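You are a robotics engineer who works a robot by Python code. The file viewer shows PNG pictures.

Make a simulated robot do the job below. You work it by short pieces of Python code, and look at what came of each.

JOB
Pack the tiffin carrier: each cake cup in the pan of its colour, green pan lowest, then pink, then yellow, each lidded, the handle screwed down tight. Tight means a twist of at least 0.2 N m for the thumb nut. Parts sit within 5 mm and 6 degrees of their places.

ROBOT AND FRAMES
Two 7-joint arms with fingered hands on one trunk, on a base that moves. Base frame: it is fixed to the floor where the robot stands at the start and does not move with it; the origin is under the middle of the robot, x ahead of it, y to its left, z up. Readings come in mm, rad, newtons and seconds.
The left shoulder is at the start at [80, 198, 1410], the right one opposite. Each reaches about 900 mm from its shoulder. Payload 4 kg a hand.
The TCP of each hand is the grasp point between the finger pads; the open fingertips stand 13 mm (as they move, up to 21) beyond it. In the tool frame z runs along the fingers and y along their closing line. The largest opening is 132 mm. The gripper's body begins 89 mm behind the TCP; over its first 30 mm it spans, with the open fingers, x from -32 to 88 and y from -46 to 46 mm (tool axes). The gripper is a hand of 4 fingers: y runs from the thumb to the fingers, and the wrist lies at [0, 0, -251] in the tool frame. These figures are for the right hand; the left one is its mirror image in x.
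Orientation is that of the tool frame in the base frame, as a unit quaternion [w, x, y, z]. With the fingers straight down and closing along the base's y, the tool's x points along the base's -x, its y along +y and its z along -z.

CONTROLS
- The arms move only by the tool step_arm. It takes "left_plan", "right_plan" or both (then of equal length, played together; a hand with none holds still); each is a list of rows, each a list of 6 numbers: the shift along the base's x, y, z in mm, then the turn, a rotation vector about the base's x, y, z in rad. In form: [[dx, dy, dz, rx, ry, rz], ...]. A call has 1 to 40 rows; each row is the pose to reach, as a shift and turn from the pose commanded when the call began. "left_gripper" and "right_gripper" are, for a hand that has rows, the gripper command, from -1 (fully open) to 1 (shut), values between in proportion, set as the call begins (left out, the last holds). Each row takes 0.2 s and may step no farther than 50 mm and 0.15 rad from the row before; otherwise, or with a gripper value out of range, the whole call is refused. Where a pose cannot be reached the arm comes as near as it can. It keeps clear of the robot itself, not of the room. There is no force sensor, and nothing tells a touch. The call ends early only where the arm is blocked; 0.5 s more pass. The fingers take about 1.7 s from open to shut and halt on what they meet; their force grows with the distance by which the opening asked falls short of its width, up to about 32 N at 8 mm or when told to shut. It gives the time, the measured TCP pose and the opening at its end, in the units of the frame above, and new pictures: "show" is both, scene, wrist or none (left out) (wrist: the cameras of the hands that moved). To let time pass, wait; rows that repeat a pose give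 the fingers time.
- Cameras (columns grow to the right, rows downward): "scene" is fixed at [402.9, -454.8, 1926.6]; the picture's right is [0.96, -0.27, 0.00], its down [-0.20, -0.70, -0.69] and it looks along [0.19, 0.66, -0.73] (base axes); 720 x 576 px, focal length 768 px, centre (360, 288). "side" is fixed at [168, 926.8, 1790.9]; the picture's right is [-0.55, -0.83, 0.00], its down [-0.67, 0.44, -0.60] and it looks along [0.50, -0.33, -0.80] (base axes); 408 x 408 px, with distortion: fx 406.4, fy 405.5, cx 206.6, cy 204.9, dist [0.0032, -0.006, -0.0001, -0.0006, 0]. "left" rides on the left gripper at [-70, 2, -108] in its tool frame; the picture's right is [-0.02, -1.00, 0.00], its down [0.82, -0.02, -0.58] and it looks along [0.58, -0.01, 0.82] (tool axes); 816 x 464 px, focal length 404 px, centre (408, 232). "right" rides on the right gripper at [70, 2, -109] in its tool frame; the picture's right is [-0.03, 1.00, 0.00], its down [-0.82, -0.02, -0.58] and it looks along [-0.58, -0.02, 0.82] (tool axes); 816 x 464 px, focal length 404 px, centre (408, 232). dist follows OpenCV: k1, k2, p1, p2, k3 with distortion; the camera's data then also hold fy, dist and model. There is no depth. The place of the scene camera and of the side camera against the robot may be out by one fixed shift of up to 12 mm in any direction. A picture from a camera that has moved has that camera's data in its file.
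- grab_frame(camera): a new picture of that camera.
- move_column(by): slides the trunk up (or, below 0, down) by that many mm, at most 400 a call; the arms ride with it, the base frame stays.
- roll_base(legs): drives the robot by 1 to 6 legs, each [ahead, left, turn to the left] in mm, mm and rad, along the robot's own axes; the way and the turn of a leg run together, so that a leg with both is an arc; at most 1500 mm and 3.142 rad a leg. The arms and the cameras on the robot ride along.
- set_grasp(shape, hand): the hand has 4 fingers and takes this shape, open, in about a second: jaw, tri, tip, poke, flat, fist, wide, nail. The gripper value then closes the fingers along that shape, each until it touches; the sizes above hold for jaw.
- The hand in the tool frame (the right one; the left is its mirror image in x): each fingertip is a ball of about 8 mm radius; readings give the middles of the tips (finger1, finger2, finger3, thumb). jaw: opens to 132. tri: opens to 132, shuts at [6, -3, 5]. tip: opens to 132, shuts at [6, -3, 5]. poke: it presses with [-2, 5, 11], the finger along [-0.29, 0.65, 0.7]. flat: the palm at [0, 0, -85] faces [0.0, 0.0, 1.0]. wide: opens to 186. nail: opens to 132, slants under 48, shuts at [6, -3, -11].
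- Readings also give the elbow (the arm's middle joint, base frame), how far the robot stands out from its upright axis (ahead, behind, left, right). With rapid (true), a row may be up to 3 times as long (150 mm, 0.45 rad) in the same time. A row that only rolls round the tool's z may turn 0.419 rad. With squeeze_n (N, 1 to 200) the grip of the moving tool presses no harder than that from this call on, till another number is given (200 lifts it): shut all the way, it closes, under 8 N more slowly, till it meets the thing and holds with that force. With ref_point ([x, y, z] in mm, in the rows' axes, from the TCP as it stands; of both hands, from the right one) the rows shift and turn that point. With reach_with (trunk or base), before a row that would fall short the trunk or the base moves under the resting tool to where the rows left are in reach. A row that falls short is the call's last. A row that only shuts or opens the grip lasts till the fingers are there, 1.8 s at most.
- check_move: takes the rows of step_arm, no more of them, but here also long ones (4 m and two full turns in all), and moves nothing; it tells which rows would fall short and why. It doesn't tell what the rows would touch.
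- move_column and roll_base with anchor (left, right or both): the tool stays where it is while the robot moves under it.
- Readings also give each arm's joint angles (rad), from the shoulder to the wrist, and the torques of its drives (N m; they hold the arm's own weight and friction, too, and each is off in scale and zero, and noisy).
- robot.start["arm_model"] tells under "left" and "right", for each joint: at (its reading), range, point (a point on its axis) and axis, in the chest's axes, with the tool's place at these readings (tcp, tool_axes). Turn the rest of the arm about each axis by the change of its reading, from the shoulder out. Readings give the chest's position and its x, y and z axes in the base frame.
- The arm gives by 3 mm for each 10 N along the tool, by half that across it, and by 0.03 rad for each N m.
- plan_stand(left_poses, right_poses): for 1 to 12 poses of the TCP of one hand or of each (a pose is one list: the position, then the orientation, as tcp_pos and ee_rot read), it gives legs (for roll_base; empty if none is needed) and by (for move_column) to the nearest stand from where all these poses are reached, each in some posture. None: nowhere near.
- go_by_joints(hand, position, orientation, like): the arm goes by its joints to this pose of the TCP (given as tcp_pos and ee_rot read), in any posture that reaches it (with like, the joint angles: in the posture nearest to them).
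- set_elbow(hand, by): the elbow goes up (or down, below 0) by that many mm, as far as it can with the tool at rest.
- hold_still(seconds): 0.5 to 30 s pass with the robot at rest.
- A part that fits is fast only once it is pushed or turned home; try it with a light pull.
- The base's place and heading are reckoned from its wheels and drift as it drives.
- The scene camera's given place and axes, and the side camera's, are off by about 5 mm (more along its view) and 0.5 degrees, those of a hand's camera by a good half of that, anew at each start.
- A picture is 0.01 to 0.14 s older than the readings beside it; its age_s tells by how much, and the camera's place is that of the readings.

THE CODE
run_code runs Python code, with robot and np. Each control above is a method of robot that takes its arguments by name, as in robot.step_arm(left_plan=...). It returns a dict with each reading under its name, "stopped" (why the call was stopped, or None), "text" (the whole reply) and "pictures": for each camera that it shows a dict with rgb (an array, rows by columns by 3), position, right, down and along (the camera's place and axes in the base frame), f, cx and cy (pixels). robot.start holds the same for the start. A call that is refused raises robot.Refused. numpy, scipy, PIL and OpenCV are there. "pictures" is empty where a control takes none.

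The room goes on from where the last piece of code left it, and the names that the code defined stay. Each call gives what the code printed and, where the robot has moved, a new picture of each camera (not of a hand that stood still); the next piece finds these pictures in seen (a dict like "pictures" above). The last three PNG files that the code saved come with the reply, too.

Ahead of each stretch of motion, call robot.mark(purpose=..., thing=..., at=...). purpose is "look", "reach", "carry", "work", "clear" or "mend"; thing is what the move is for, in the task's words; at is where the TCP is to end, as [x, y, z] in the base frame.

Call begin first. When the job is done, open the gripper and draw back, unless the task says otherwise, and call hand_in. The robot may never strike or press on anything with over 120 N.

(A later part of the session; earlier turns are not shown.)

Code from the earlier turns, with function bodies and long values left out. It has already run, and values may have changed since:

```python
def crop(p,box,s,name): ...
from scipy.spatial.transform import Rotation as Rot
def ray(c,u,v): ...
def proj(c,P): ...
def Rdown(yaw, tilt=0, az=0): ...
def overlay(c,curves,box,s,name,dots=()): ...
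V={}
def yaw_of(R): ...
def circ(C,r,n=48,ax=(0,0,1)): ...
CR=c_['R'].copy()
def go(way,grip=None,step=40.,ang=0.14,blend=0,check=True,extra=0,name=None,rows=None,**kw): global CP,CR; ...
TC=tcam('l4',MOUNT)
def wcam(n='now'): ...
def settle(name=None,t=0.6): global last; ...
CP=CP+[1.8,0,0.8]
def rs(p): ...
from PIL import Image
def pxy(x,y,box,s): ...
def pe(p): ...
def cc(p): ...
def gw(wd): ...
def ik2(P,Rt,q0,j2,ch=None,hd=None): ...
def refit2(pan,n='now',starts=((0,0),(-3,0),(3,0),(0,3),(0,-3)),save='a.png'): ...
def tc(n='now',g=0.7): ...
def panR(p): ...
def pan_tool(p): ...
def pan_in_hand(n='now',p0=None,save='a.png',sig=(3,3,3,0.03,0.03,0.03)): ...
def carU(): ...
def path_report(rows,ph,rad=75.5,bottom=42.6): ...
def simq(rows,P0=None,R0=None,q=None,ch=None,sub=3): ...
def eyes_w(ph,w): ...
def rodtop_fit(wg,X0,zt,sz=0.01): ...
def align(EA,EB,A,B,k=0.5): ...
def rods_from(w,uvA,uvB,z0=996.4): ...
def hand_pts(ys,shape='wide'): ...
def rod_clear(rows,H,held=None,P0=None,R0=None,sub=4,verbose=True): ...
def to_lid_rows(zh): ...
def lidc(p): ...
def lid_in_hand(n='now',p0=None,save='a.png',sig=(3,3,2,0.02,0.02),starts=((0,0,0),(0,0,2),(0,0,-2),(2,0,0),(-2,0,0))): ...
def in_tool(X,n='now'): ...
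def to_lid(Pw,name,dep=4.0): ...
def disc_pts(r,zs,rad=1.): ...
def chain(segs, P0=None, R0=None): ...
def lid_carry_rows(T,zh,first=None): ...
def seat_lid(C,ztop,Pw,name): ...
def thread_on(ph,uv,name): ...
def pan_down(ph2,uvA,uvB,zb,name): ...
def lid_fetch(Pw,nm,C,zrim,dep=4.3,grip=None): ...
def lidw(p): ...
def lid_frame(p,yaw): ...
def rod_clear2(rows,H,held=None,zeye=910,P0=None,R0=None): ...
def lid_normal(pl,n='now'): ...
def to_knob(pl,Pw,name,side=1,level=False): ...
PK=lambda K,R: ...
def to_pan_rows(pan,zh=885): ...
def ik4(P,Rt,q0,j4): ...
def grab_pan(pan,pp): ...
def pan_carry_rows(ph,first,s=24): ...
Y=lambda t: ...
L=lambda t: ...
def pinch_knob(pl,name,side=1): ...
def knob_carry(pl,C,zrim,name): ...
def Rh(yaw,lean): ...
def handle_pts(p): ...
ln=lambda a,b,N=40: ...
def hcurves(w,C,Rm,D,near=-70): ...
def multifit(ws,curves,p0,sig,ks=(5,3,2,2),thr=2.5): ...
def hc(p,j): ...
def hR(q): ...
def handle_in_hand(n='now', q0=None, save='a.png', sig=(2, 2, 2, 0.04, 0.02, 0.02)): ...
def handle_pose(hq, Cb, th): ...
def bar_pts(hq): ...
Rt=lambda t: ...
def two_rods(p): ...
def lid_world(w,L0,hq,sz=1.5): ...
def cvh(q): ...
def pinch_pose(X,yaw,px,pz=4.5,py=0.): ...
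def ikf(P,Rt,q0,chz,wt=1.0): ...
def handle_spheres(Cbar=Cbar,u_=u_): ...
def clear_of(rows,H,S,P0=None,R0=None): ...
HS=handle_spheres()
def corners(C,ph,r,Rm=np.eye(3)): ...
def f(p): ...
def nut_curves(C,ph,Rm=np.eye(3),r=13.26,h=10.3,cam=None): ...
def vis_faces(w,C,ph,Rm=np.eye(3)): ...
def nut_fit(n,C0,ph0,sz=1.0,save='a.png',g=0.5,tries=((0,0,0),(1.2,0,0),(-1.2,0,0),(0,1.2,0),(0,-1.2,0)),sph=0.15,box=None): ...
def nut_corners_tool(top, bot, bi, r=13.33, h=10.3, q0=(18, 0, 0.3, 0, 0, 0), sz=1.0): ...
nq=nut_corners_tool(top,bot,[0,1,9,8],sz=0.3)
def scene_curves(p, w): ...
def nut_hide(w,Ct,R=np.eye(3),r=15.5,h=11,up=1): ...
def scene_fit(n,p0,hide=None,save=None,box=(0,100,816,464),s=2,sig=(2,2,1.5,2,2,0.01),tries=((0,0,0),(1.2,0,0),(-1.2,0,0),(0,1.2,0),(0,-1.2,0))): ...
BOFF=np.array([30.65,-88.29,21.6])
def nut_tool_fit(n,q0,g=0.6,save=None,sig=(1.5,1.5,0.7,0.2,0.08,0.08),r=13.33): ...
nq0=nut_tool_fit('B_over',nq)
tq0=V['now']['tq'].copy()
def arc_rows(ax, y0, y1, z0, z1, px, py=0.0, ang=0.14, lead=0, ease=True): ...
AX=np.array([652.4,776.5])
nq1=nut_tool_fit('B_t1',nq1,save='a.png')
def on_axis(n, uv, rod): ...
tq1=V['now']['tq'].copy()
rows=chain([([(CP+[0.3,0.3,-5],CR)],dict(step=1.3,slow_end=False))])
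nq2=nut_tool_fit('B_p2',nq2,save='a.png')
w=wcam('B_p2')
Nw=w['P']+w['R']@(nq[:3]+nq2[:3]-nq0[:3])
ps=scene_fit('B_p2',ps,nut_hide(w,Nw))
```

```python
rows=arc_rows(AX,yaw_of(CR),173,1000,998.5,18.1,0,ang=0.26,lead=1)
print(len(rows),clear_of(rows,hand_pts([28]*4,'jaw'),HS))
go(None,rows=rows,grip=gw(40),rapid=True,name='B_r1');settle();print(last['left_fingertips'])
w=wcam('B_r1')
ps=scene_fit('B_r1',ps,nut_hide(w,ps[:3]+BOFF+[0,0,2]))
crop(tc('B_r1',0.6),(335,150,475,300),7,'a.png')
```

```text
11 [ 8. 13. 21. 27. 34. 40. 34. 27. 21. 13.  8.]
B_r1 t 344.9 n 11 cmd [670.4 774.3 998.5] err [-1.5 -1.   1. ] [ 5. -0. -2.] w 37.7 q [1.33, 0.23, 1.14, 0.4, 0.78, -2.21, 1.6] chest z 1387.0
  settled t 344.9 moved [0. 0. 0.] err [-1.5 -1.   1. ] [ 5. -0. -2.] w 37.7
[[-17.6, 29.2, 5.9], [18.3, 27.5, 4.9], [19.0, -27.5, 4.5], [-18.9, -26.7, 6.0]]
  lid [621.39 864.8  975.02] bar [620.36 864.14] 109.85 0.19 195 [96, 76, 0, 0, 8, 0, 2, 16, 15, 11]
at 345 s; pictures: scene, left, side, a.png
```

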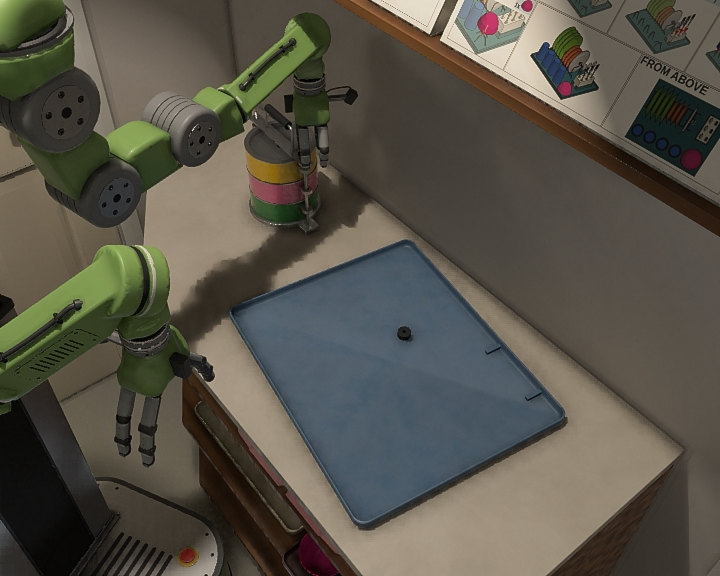

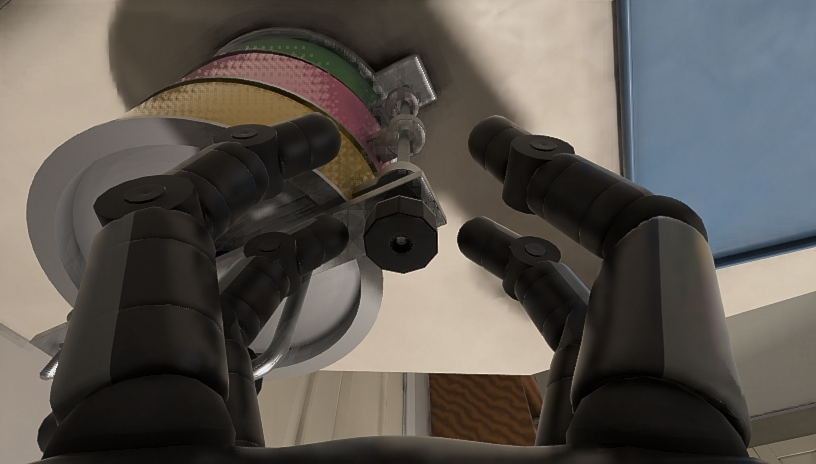

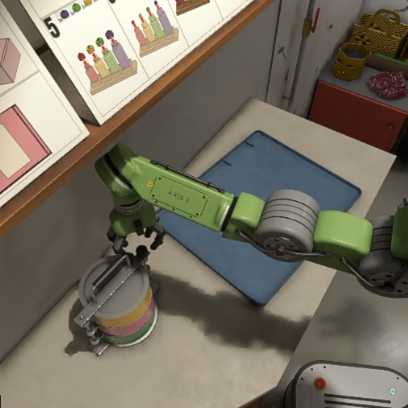

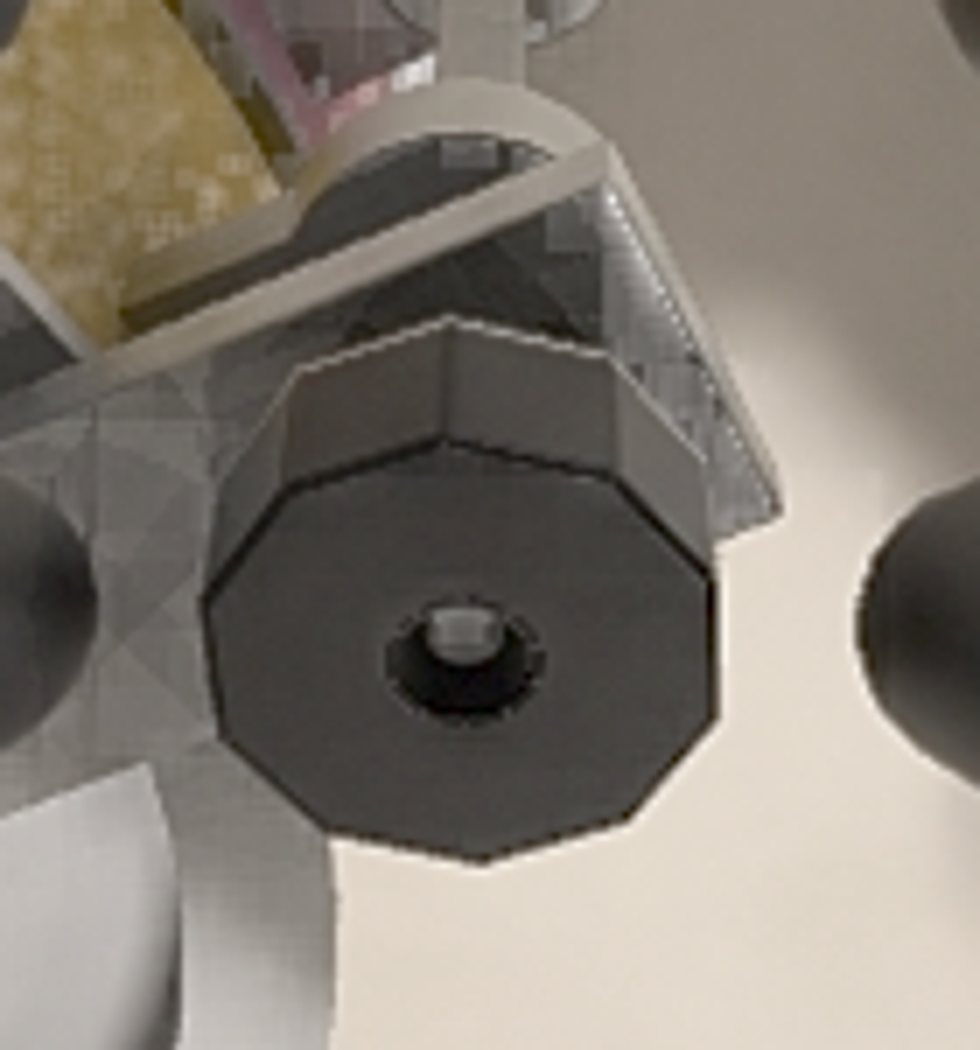

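```python
def stroke(name,ax,y1,z1,px,py=0.,sq=12,ang=0.2,lead=2,wd=14,z0=None):
    rows=arc_rows(ax,yaw_of(CR),y1,CP[2] if z0 is None else z0,z1,px,py,ang=ang,lead=lead)
    r=go(None,rows=rows,grip=gw(wd),squeeze_n=sq,rapid=ang>0.15,name=name);print('   tq',V[name]['tq'],r['left_fingertips']);return r
def back(name,ax,y1,z1,px,py=0.,wd=40):
    rows=arc_rows(ax,yaw_of(CR),y1,CP[2],z1,px,py,ang=0.28,lead=1)
    r=go(None,rows=rows,grip=gw(wd),rapid=True,name=name);print('   tq',V[name]['tq']);return r
def strip(names,box=(352,175,457,290),s=5,g=0.6,name='a.png'):
    ims=[np.array(Image.fromarray(tc(n,g)['rgb']).crop(box).resize(((box[2]-box[0])*s,(box[3]-box[1])*s),Image.BICUBIC)) for n in names]
    Image.fromarray(np.hstack(ims)).save(name)
print(V['B_r1']['tq'],V['B_p2']['tq'])
stroke('B_t2',AX,46,997.8,18.1)
w=wcam('B_t2');ps=scene_fit('B_t2',ps,nut_hide(w,ps[:3]+BOFF+[0,0,2]))
strip(['B_r1','B_t2'],s=7)
```

```text
[-0.19 10.7  14.78  8.45  0.01  0.06 -0.01] [ 0.61  9.82 13.4   7.86 -0.11 -0.2  -0.05]
B_t2 t 352.9 n 14 cmd [639.8 763.5 997.8] err [0.1 0.8 0.6] [-4. -0. -5.] w 18.0 q [1.35, 0.15, 0.94, 0.86, 1.01, -2.53, -0.41] chest z 1388.1
   tq [-0.35 10.43 14.16  7.71  0.15 -0.16 -0.05] [[-18.9, 5.0, -0.1], [17.8, 18.1, 5.3], [18.3, -18.4, 4.3], [-19.2, -7.6, 0.4]]
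  lid [622.49 864.96 974.38] bar [619.47 863.65] 109.68 0.15 201 [99, 78, 0, 0, 16, 0, 3, 0, 0, 9]
at 353 s; pictures: scene, left, side, a.png
```

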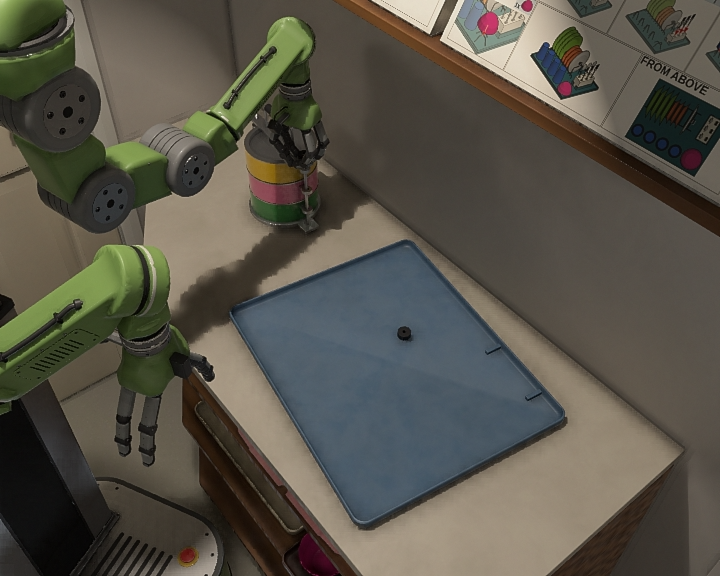

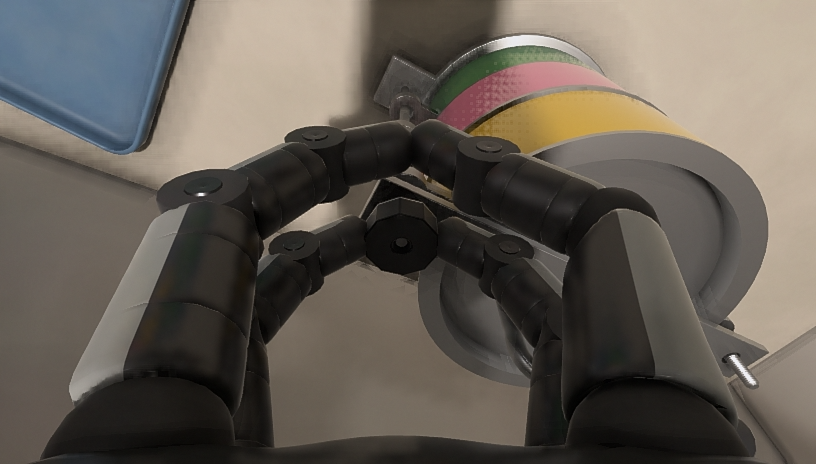

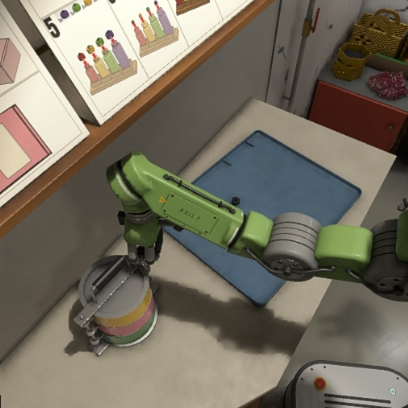

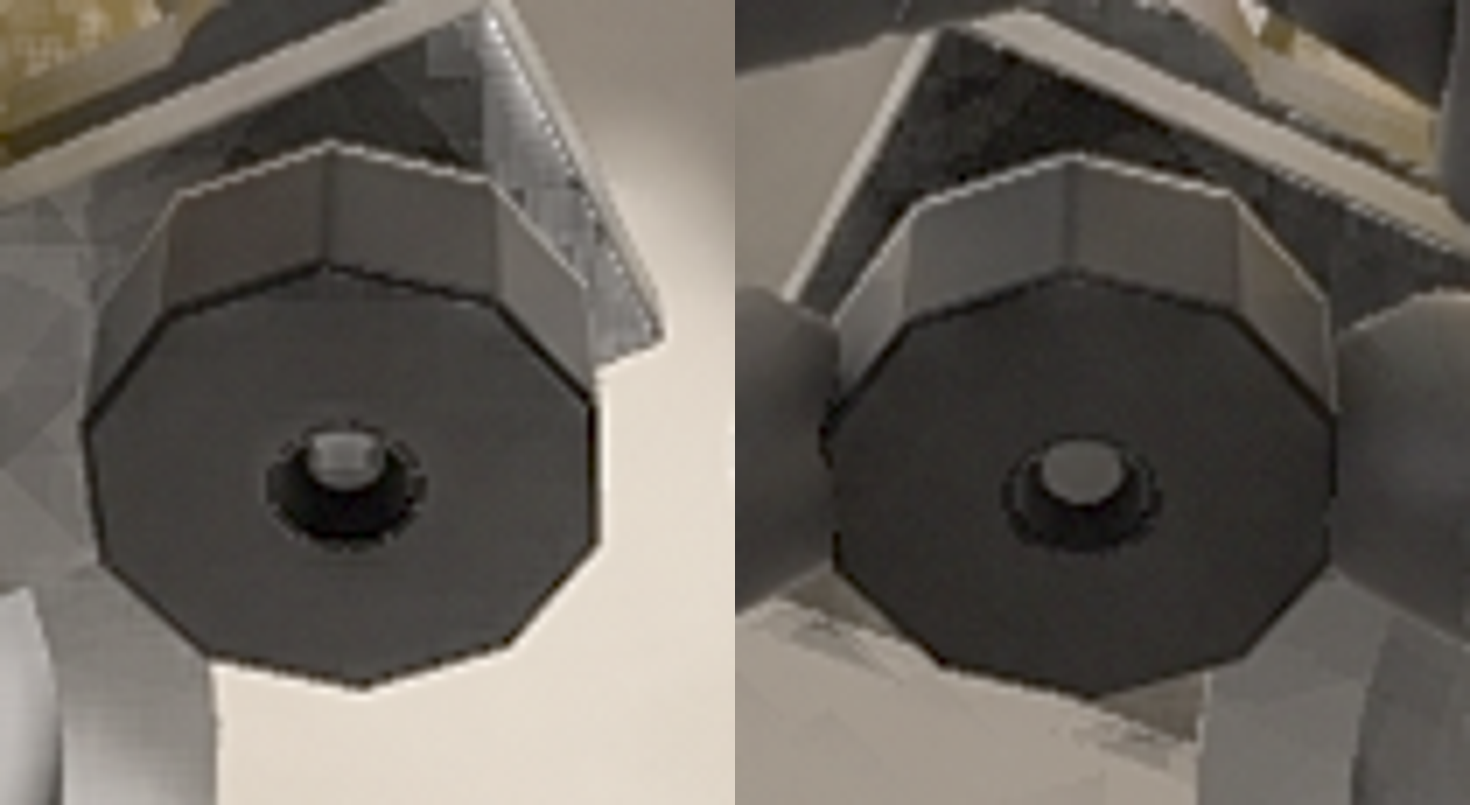

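```python
back('B_r2',AX,173,997.6,18.1)
stroke('B_t3',AX,46,997.1,18.1)
def gauge(n,x0=18.,verbose=True,dz0=1.5,save=None):
    # nut outline and the rod's tip in its hole, tool frame; returns the nut top's height over the rod's tip
    t=tc(n,0.6);t.pop('mask',None);w=wcam(n);up_=w['R'].T@np.array([0,0,-1.]);tilt=np.array([-up_[1],up_[0],0]);Rm=Rot.from_rotvec(tilt).as_matrix()
    def cv(q,j=0):
        K=corners(q[:3],np.pi+q[3],13.33,Rm);o=[ln(K[i]+0.12*(K[(i+1)%10]-K[i]),K[i]+0.88*(K[(i+1)%10]-K[i]),9) for i in range(10)]
        return [o[i] if i in far_ else o[i]+10.3*Rm[:,2] for i in ok_]+[o[i] for i in ok_ if i not in far_]
    best=None
    for ph in np.radians([-14,-5,4,13]):
        K=corners([0,0,0],np.pi+ph,13.33);M=0.5*(K+np.roll(K,-1,0));ok_=[i for i in range(10) if abs(M[i,0])>4];far_=[i for i in ok_ if M[i,0]>0]
        for s_ in((0,0.5),(-1.2,0.5),(1.2,0.5),(0,-1),(0,2)):
            try: o=multifit([t],cv,np.r_[x0+s_[0],s_[1],0.3,ph],[2,2,0.3,0.15],ks=(4,2,2),thr=1.5)
            except Exception: continue
            if best is None or o[2]>best[0][2]: best=(o,ok_,far_)
    (q,r_,n1,n2),ok_,far_=best
    cr=lambda p,j=0:[circ(q[:3]+np.r_[0,p[1],0]+p[0]*Rm[:,2],p[2],30,ax=Rm[:,2])]
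    o=[multifit([t],cr,[dz0+s_,0,2.0],[2,0.3,0.1],ks=(2,2),thr=1.5) for s_ in(0,-0.8,0.8)];p,r2,m1,m2=max(o,key=lambda x:x[2])
    if verbose: print(' ',n,'nut',q[:3],'ph',round(np.degrees(q[3]),1),n1,'| over tip',round(p[0],2),p[1:],m1,m2)
    if save:
        u,v=[int(x) for x in proj(t,q[:3])[0]];overlay(t,[(c_,(255,0,0)) for c_ in cv(q)+cr(p)],(u-55,max(v-65,0),u+55,v+45),8,save)
    return q,p[0]
for n in['B_r1','B_t2','B_r2']: gauge(n)
gauge('B_t3',save='b.png')
strip(['B_r2','B_t3'],s=7)
```

```text
B_r2 t 355.9 n 10 cmd [670.4 774.3 997.6] err [-1.3  0.1  0.2] [-2.  2. -4.] w 39.1 q [1.33, 0.24, 1.14, 0.4, 0.78, -2.21, 1.6] chest z 1388.1
   tq [ 0.33 10.59 14.54  8.49 -0.02  0.08  0.03]
B_t3 t 364.0 n 14 cmd [639.8 763.5 997.1] err [-0.5  0.8 -0.2] [-4. -0. -7.] w 18.7 q [1.35, 0.13, 0.97, 0.82, 0.98, -2.49, -0.44] chest z 1388.1
   tq [-0.81  9.65 13.35  7.68  0.17 -0.16 -0.06] [[-18.1, 4.0, 0.5], [18.0, 17.8, 5.2], [17.9, -18.3, 5.2], [-17.4, -9.4, 1.3]]
  B_r1 nut [16.68  0.95 -0.49] ph -4.0 84 | over tip 2.15 [-0.1   1.81] 29 31
  B_t2 nut [16.64  0.8  -1.24] ph -3.1 91 | over tip 1.88 [0.02 1.96] 31 31
  B_r2 nut [16.71  0.06 -1.31] ph 14.3 80 | over tip 1.68 [0.03 1.94] 31 31
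  B_t3 nut [17.58  0.36 -1.45] ph -17.0 65 | over tip 1.55 [-0.05  2.02] 31 31
at 364 s; pictures: scene, side, b.png, a.png
```

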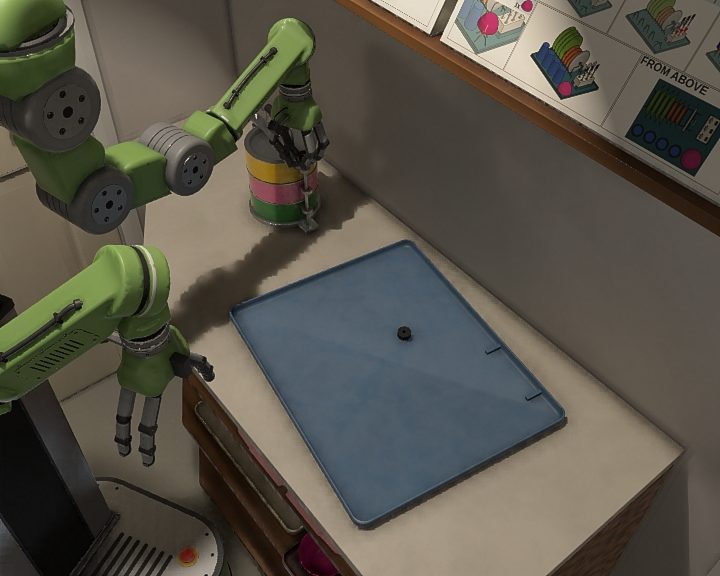

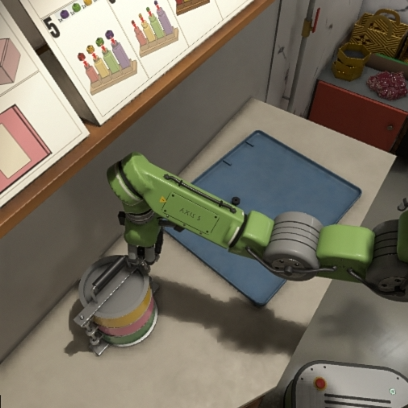

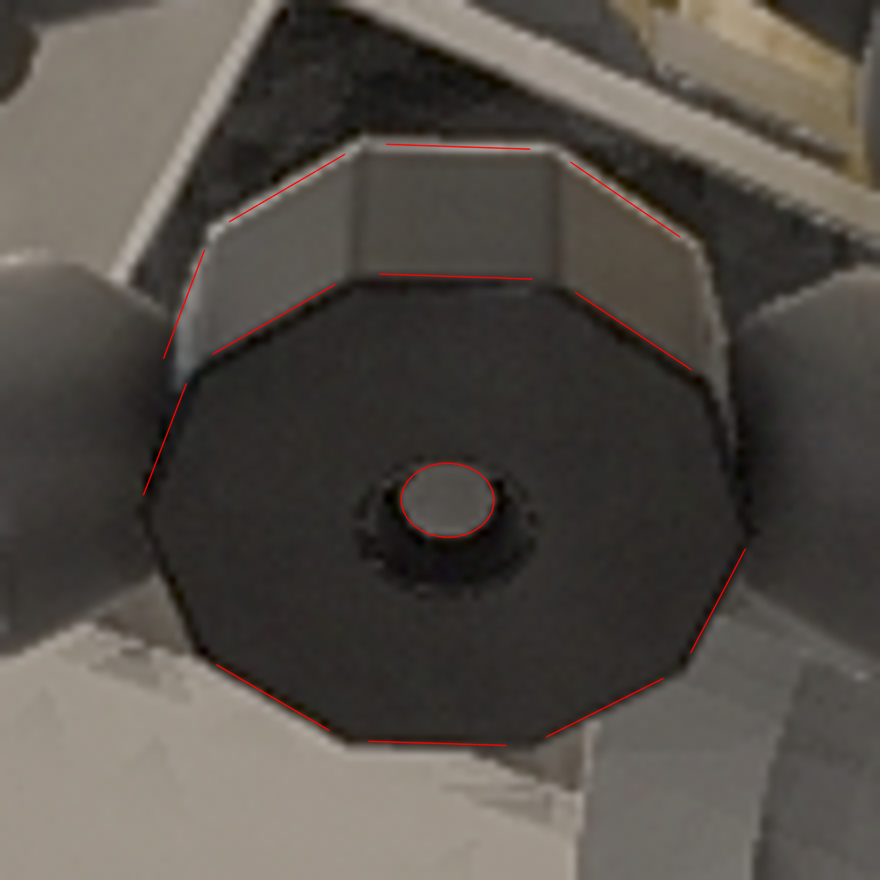

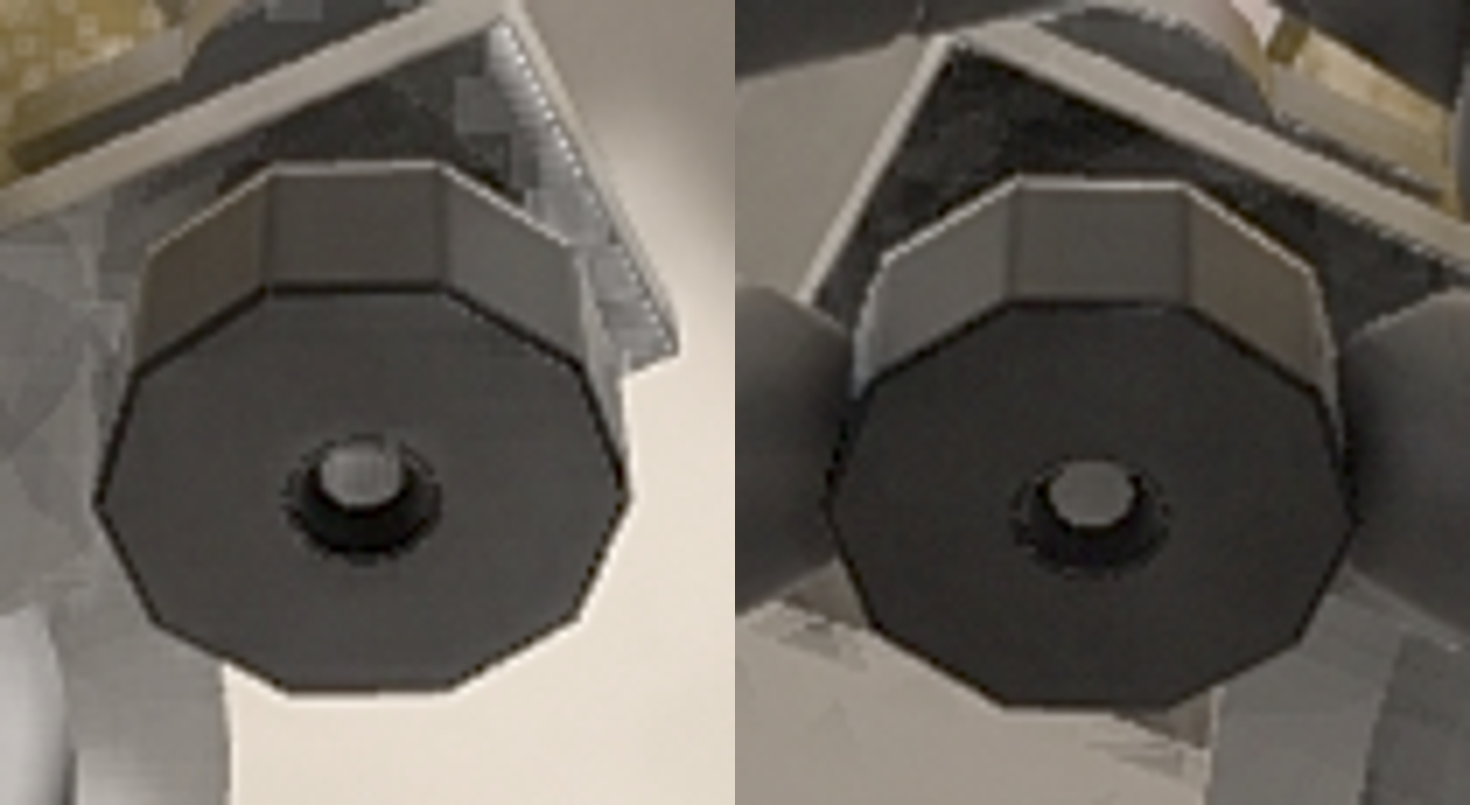

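```python
cnt={'B':3,'A':0}
def cycle(k,ax,OFF,px,z,y0=173,y1=46,sq=12,x0=None):
    global ps
    cnt[k]+=1;i=cnt[k];nb,nt='%s_r%d'%(k,i-1),'%s_t%d'%(k,i)
    back(nb,ax,y0,z,px);qb,hb=gauge(nb,x0 or px-1,dz0=hcur[k])
    stroke(nt,ax,y1,z-0.35,px,sq=sq);qt,ht=gauge(nt,x0 or px-1,dz0=hb-0.3);hcur[k]=ht
    w=wcam(nt);p=scene_fit(nt,ps,nut_hide(w,ps[:3]+OFF+[0,0,ht]),tries=((0,0,0),(1,0,0),(0,1,0)))
    slip=(np.degrees(qt[3]-qb[3])+18)%36-18;print('  => slip',round(slip,1),'j7',V[nt]['tq'][6],'lid moved',np.round(p[:3]-LID0,1))
    return slip,V[nt]['tq'][6],p
hcur={'B':1.5};LID0=np.array([622.2,865.0,974.4])
for j in range(3):
    s_,t7,p=cycle('B',AX,BOFF,18.1,996.0+hcur['B']+0.0)
    if abs(s_)>7 or t7<-0.14 or np.linalg.norm((p[:3]-LID0)[:2])>2: break
strip(['B_r%d'%(cnt['B']-1),'B_t%d'%cnt['B']],s=7)
```

```text
B_r3 t 367.1 n 10 cmd [670.4 774.3 997.5] err [-1.5 -0.2  0.3] [-3.  2.  1.] w 40.3 q [1.33, 0.24, 1.13, 0.4, 0.78, -2.21, 1.61] chest z 1386.9
   tq [-0.02 10.84 13.73  7.56  0.13 -0.05  0.02]
  B_r3 nut [17.53  0.73 -1.17] ph 3.3 75 | over tip 1.57 [-0.01  2.05] 31 31
B_t4 t 375.3 n 14 cmd [639.8 763.5 997.2] err [-0.2  0.5  0.6] [-2.  0. -6.] w 18.9 q [1.35, 0.13, 0.98, 0.82, 0.98, -2.5, -0.44] chest z 1387.8
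   tq [-0.02 10.12 14.78  8.71 -0.06 -0.29  0.02] [[-18.1, 4.9, 0.0], [18.2, 19.2, 5.7], [18.0, -17.8, 4.6], [-18.4, -7.8, 1.2]]
  B_t4 nut [17.3   0.54 -1.6 ] ph -1.1 74 | over tip 1.21 [0.06 2.01] 31 31
  lid [622.28 864.92 975.39] bar [619.15 863.6 ] 109.69 0.15 194 [99, 75, 0, 0, 18, 2, 2, 0, 0, 6]
  => slip -4.4 j7 0.02 lid moved [ 0.1 -0.1  1. ]
B_r4 t 378.4 n 10 cmd [670.4 774.3 997.2] err [-1.6 -0.1  0.9] [ 1. -5.  3.] w 39.6 q [1.33, 0.23, 1.14, 0.42, 0.79, -2.21, 1.61] chest z 1387.0
   tq [-0.22 10.76 14.5   8.22  0.02  0.06 -0.04]
  B_r4 nut [15.84  0.25 -0.72] ph -16.2 85 | over tip 1.27 [-0.02  2.03] 31 31
B_t5 t 382.1 n 14 cmd [639.8 763.5 996.9] err [-0.5  1.5  0.6] [-0. -4. -3.] w 13.9 q [1.35, 0.13, 0.97, 0.83, 0.98, -2.49, -0.44] chest z 1387.0
   tq [ 0.23  8.82 13.2   6.72 -0.16 -0.38  0.03] [[-18.2, 15.3, 5.0], [18.7, 18.2, 6.1], [18.0, -17.3, 5.5], [-18.4, -15.1, 7.0]]
  B_t5 nut [17.04  0.82 -1.33] ph 7.9 78 | over tip 0.86 [0.03 1.99] 31 31
  lid [622.17 865.76 975.01] bar [619.79 862.67] 109.54 0.14 194 [96, 76, 0, 0, 21, 0, 7, 0, 0, 0]
  => slip -12.0 j7 0.03 lid moved [-0.   0.8  0.6]
at 382 s; pictures: scene, left, side, a.png
```

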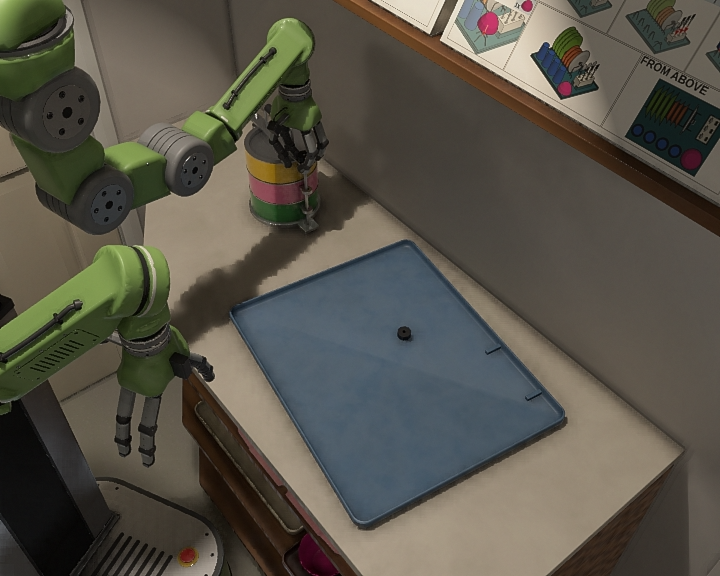

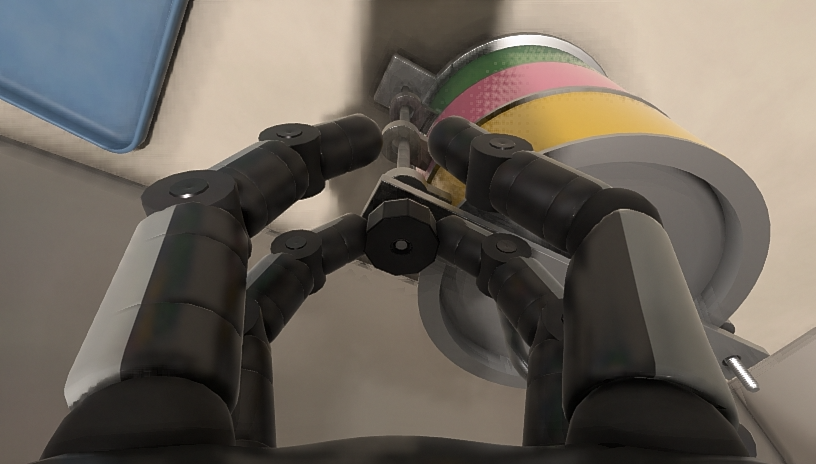

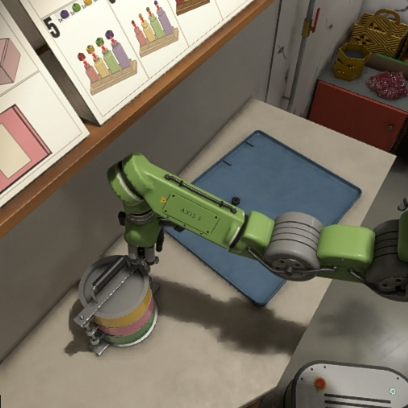

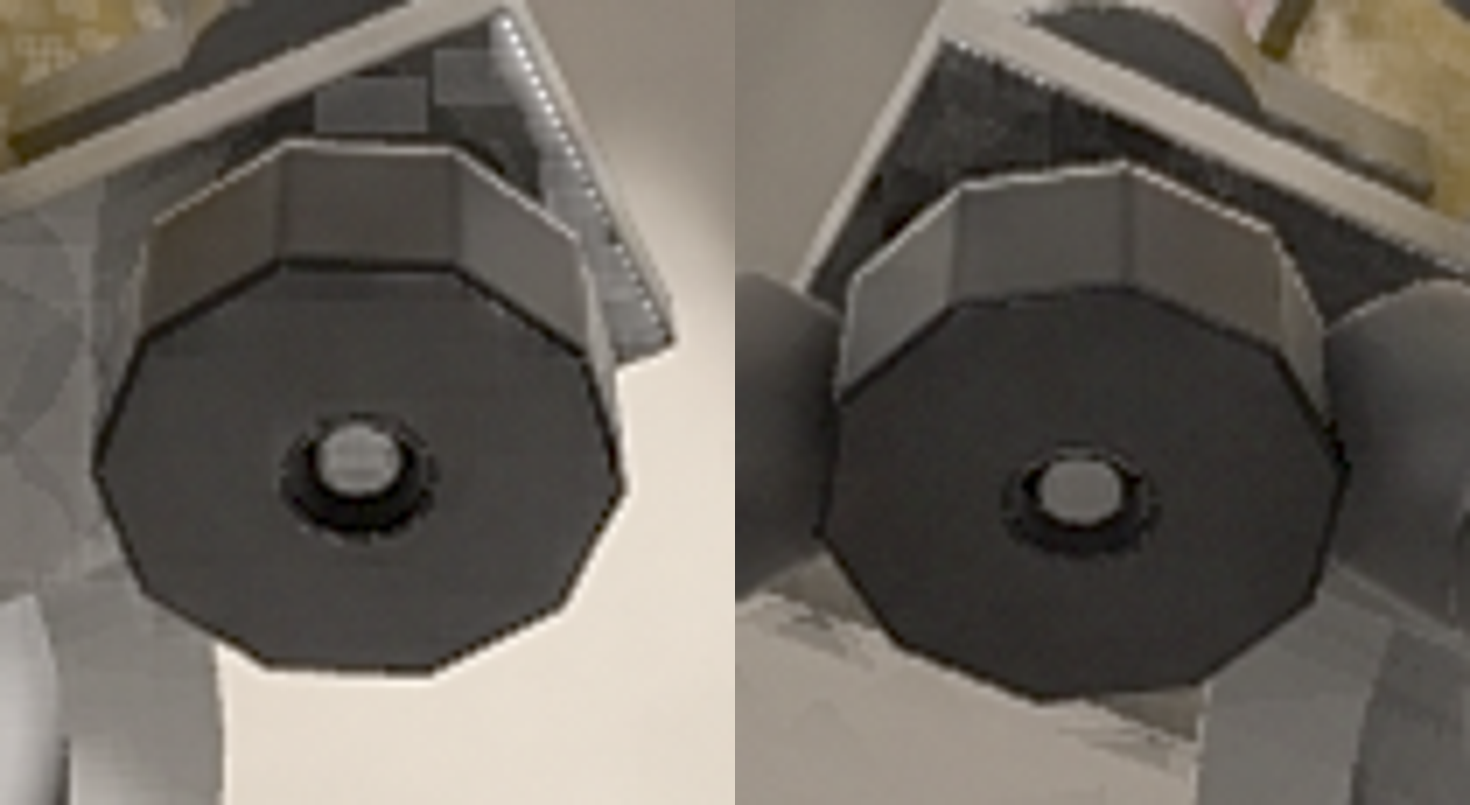

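```python
for j in range(3):
    h0=hcur['B'];s_,t7,p=cycle('B',AX,BOFF,18.1,996.4+hcur['B'])
    if abs(t7)>0.14 or h0-hcur['B']<0.15 or np.linalg.norm((p[:3]-LID0)[:2])>2: break
nm=['B_t%d'%i for i in range(cnt['B']-3,cnt['B']+1)]
strip(nm,s=4);strip(nm,box=(690,310,790,410),s=4,g=0.9,name='b.png')
```

```text
B_r5 t 385.2 n 10 cmd [670.4 774.3 997.3] err [ 2.4  0.6 -1. ] [ 3.  0. -3.] w 39.1 q [1.33, 0.24, 1.14, 0.38, 0.77, -2.19, 1.59] chest z 1387.0
   tq [-0.13 10.55 14.36  8.29 -0.05  0.09 -0.02]
  B_r5 nut [19.07  0.08 -1.31] ph -8.9 78 | over tip 0.91 [0.   2.06] 31 31
B_t6 t 389.2 n 14 cmd [639.8 763.5 996.9] err [ 0.  -0.1 -1.2] [ -5.   4. -10.] w 17.3 q [1.35, 0.14, 0.95, 0.83, 0.99, -2.51, -0.44] chest z 1387.0
   tq [ 1.08 11.72 15.52  9.18 -0.31  0.17  0.  ] [[-17.9, 5.0, -0.2], [17.8, 17.7, 5.2], [18.3, -17.8, 4.3], [-18.2, -8.5, 0.9]]
  B_t6 nut [18.02  0.43 -1.57] ph -7.5 67 | over tip 0.46 [-0.01  2.03] 31 31
  lid [622.88 864.88 974.28] bar [619.74 863.54] 109.64 0.14 196 [97, 77, 0, 0, 18, 2, 3, 0, 0, 8]
  => slip 1.4 j7 0.0 lid moved [ 0.7 -0.1 -0.1]
B_r6 t 392.4 n 10 cmd [670.4 774.3 996.9] err [-0.9  0.2  1.5] [ 1. -4. -3.] w 38.7 q [1.33, 0.23, 1.14, 0.4, 0.78, -2.21, 1.6] chest z 1387.0
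   tq [ 0.01 10.81 14.49  8.08  0.02  0.05  0.02]
  B_r6 nut [15.8  -0.57 -0.32] ph 10.1 93 | over tip 0.54 [-0.03  2.06] 31 31
B_t7 t 400.4 n 14 cmd [639.8 763.5 996.5] err [-0.7  1.3  0.7] [-3. -1. -3.] w 20.1 q [1.35, 0.13, 0.98, 0.82, 0.98, -2.49, -0.44] chest z 1387.0
   tq [-1.37  9.01 13.27  7.67  0.37  0.1  -0.09] [[-18.3, 5.1, -1.0], [18.0, 18.6, 4.2], [17.8, -17.5, 5.1], [-18.0, -8.7, 1.1]]
  B_t7 nut [16.76  0.44 -1.22] ph 8.5 82 | over tip 0.18 [0.04 2.04] 31 31
  lid [621.54 865.81 974.75] bar [619.11 864.73] 109.29 0.14 194 [99, 78, 0, 0, 16, 1, 0, 0, 0, 6]
  => slip -1.5 j7 -0.09 lid moved [-0.7  0.8  0.3]
B_r7 t 405.6 n 10 cmd [670.4 774.3 996.6] err [-1.2  0.8  0.6] [ 0.  2. -2.] w 40.0 q [1.33, 0.24, 1.13, 0.4, 0.78, -2.21, 1.6] chest z 1387.0
   tq [ 0.16 10.59 14.57  7.6   0.12 -0.04  0.02]
  B_r7 nut [16.77 -0.14 -0.84] ph -5.7 81 | over tip 0.34 [-0.05  2.07] 31 31
B_t8 t 409.9 n 14 cmd [639.8 763.5 996.2] err [0.2 0.5 0.9] [-3. -2. -4.] w 17.2 q [1.35, 0.13, 0.97, 0.82, 0.98, -2.49, -0.44] chest z 1387.0
   tq [-0.11  9.46 13.49  7.    0.09 -0.12  0.07] [[-18.2, 5.4, -0.1], [18.6, 18.3, 5.2], [18.2, -19.1, 5.4], [-18.3, -7.5, 2.5]]
  B_t8 nut [16.89 -0.09 -1.54] ph -0.4 82 | over tip -0.19 [0.03 2.04] 31 31
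  lid [621.96 865.27 975.94] bar [618.88 863.92] 109.67 0.15 192 [99, 79, 0, 0, 16, 2, 3, 0, 0, 5]
  => slip 5.3 j7 0.07 lid moved [-0.2  0.3  1.5]
at 410 s; pictures: scene, left, side, a.png, b.png
```

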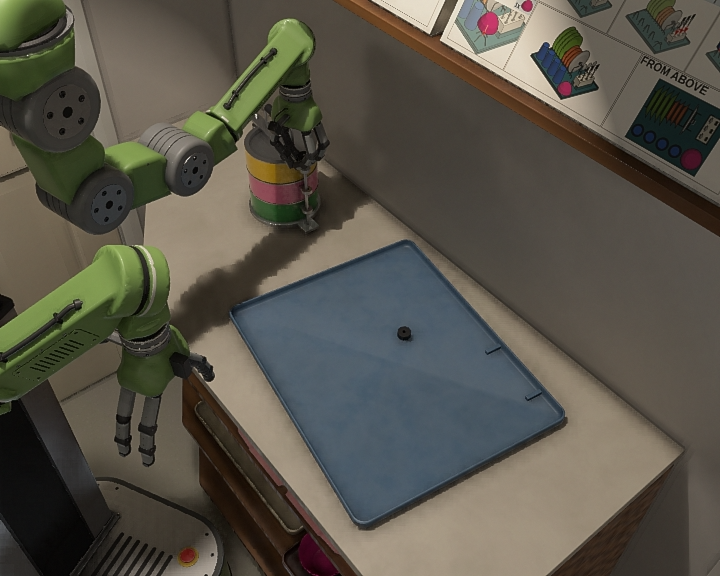

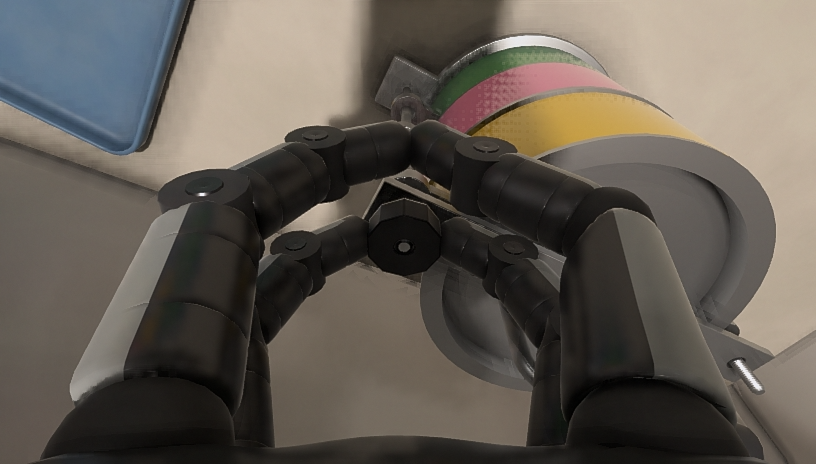

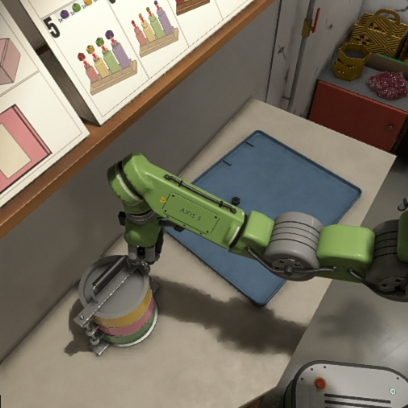

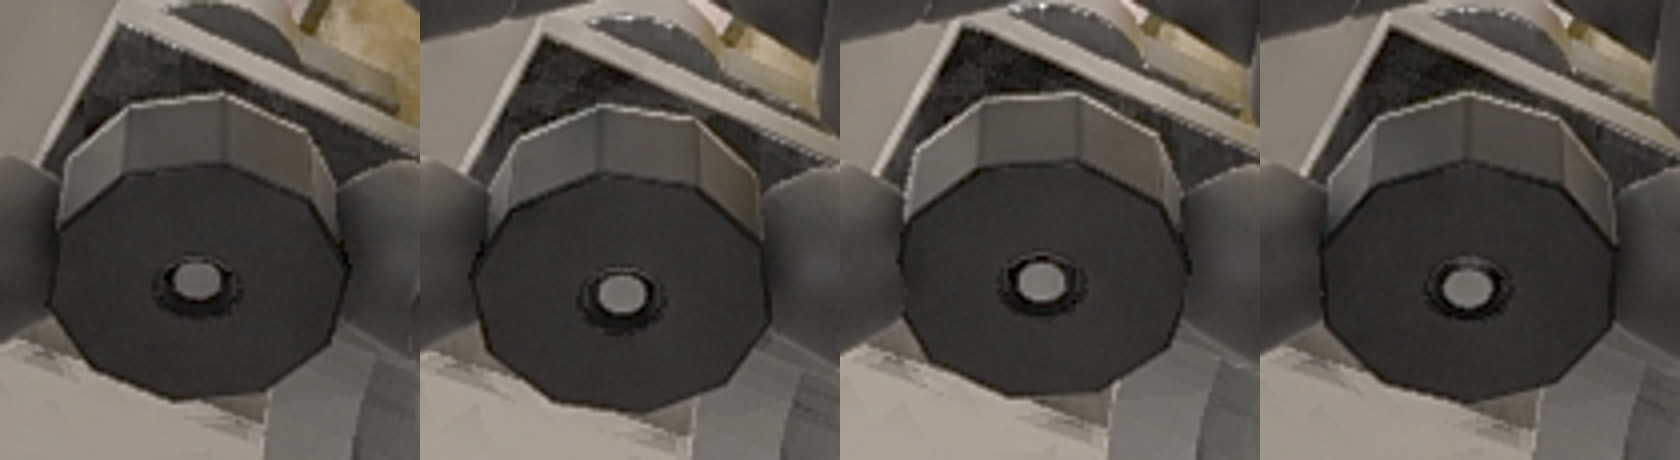

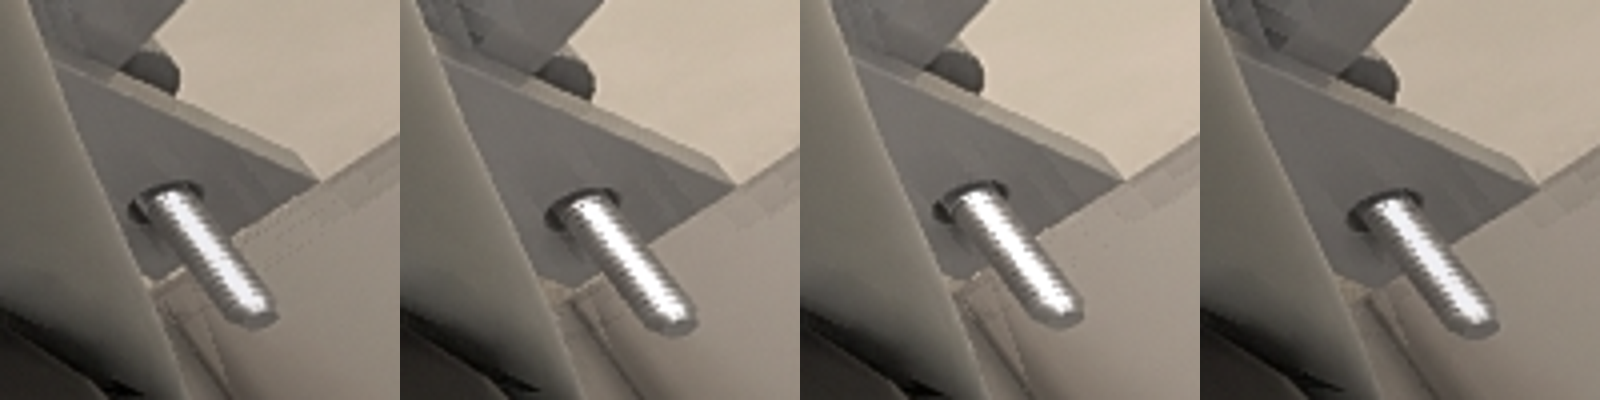

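```python
def farlen(n):
    # rod A's free length over the bar, in pixels: bar corner to rod tip
    return None
for j in range(2):
    h0=hcur['B'];s_,t7,p=cycle('B',AX,BOFF,18.1,996.5+hcur['B'])
    if abs(t7)>0.14 or h0-hcur['B']<0.17 or abs(s_)>9 or np.linalg.norm((p[:3]-LID0)[:2])>2: break
nm=['B_t%d'%i for i in range(cnt['B']-3,cnt['B']+1)]
strip(nm,s=4);strip(nm,box=(690,310,790,410),s=4,g=0.9,name='b.png')
```

```text
B_r8 t 413.1 n 10 cmd [670.4 774.3 996.3] err [-0.   0.2  0.9] [ 5. -2.  0.] w 39.4 q [1.33, 0.23, 1.15, 0.38, 0.77, -2.19, 1.59] chest z 1387.0
   tq [ 0.17 11.   14.69  8.39  0.1   0.11 -0.02]
  B_r8 nut [16.56 -0.01 -0.65] ph -13.4 82 | over tip -0.11 [0.01 2.09] 31 31
B_t9 t 421.1 n 14 cmd [639.8 763.5 996. ] err [0.1 0.6 0.6] [-7. -5. -4.] w 18.3 q [1.35, 0.13, 0.96, 0.83, 0.99, -2.5, -0.44] chest z 1387.0
   tq [-0.12  8.82 13.35  7.73  0.17 -0.49 -0.01] [[-17.7, 4.5, 0.2], [17.9, 18.7, 4.8], [18.8, -18.4, 4.2], [-17.6, -7.7, 1.3]]
  B_t9 nut [17.31  0.4  -1.06] ph 8.6 85 | over tip -0.47 [0.07 2.03] 31 31
  lid [622.96 865.53 974.82] bar [619.86 864.2 ] 109.5 0.17 192 [98, 79, 0, 0, 15, 1, 5, 0, 0, 4]
  => slip -14.0 j7 -0.01 lid moved [0.8 0.5 0.4]
at 421 s; pictures: scene, side, a.png, b.png
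```

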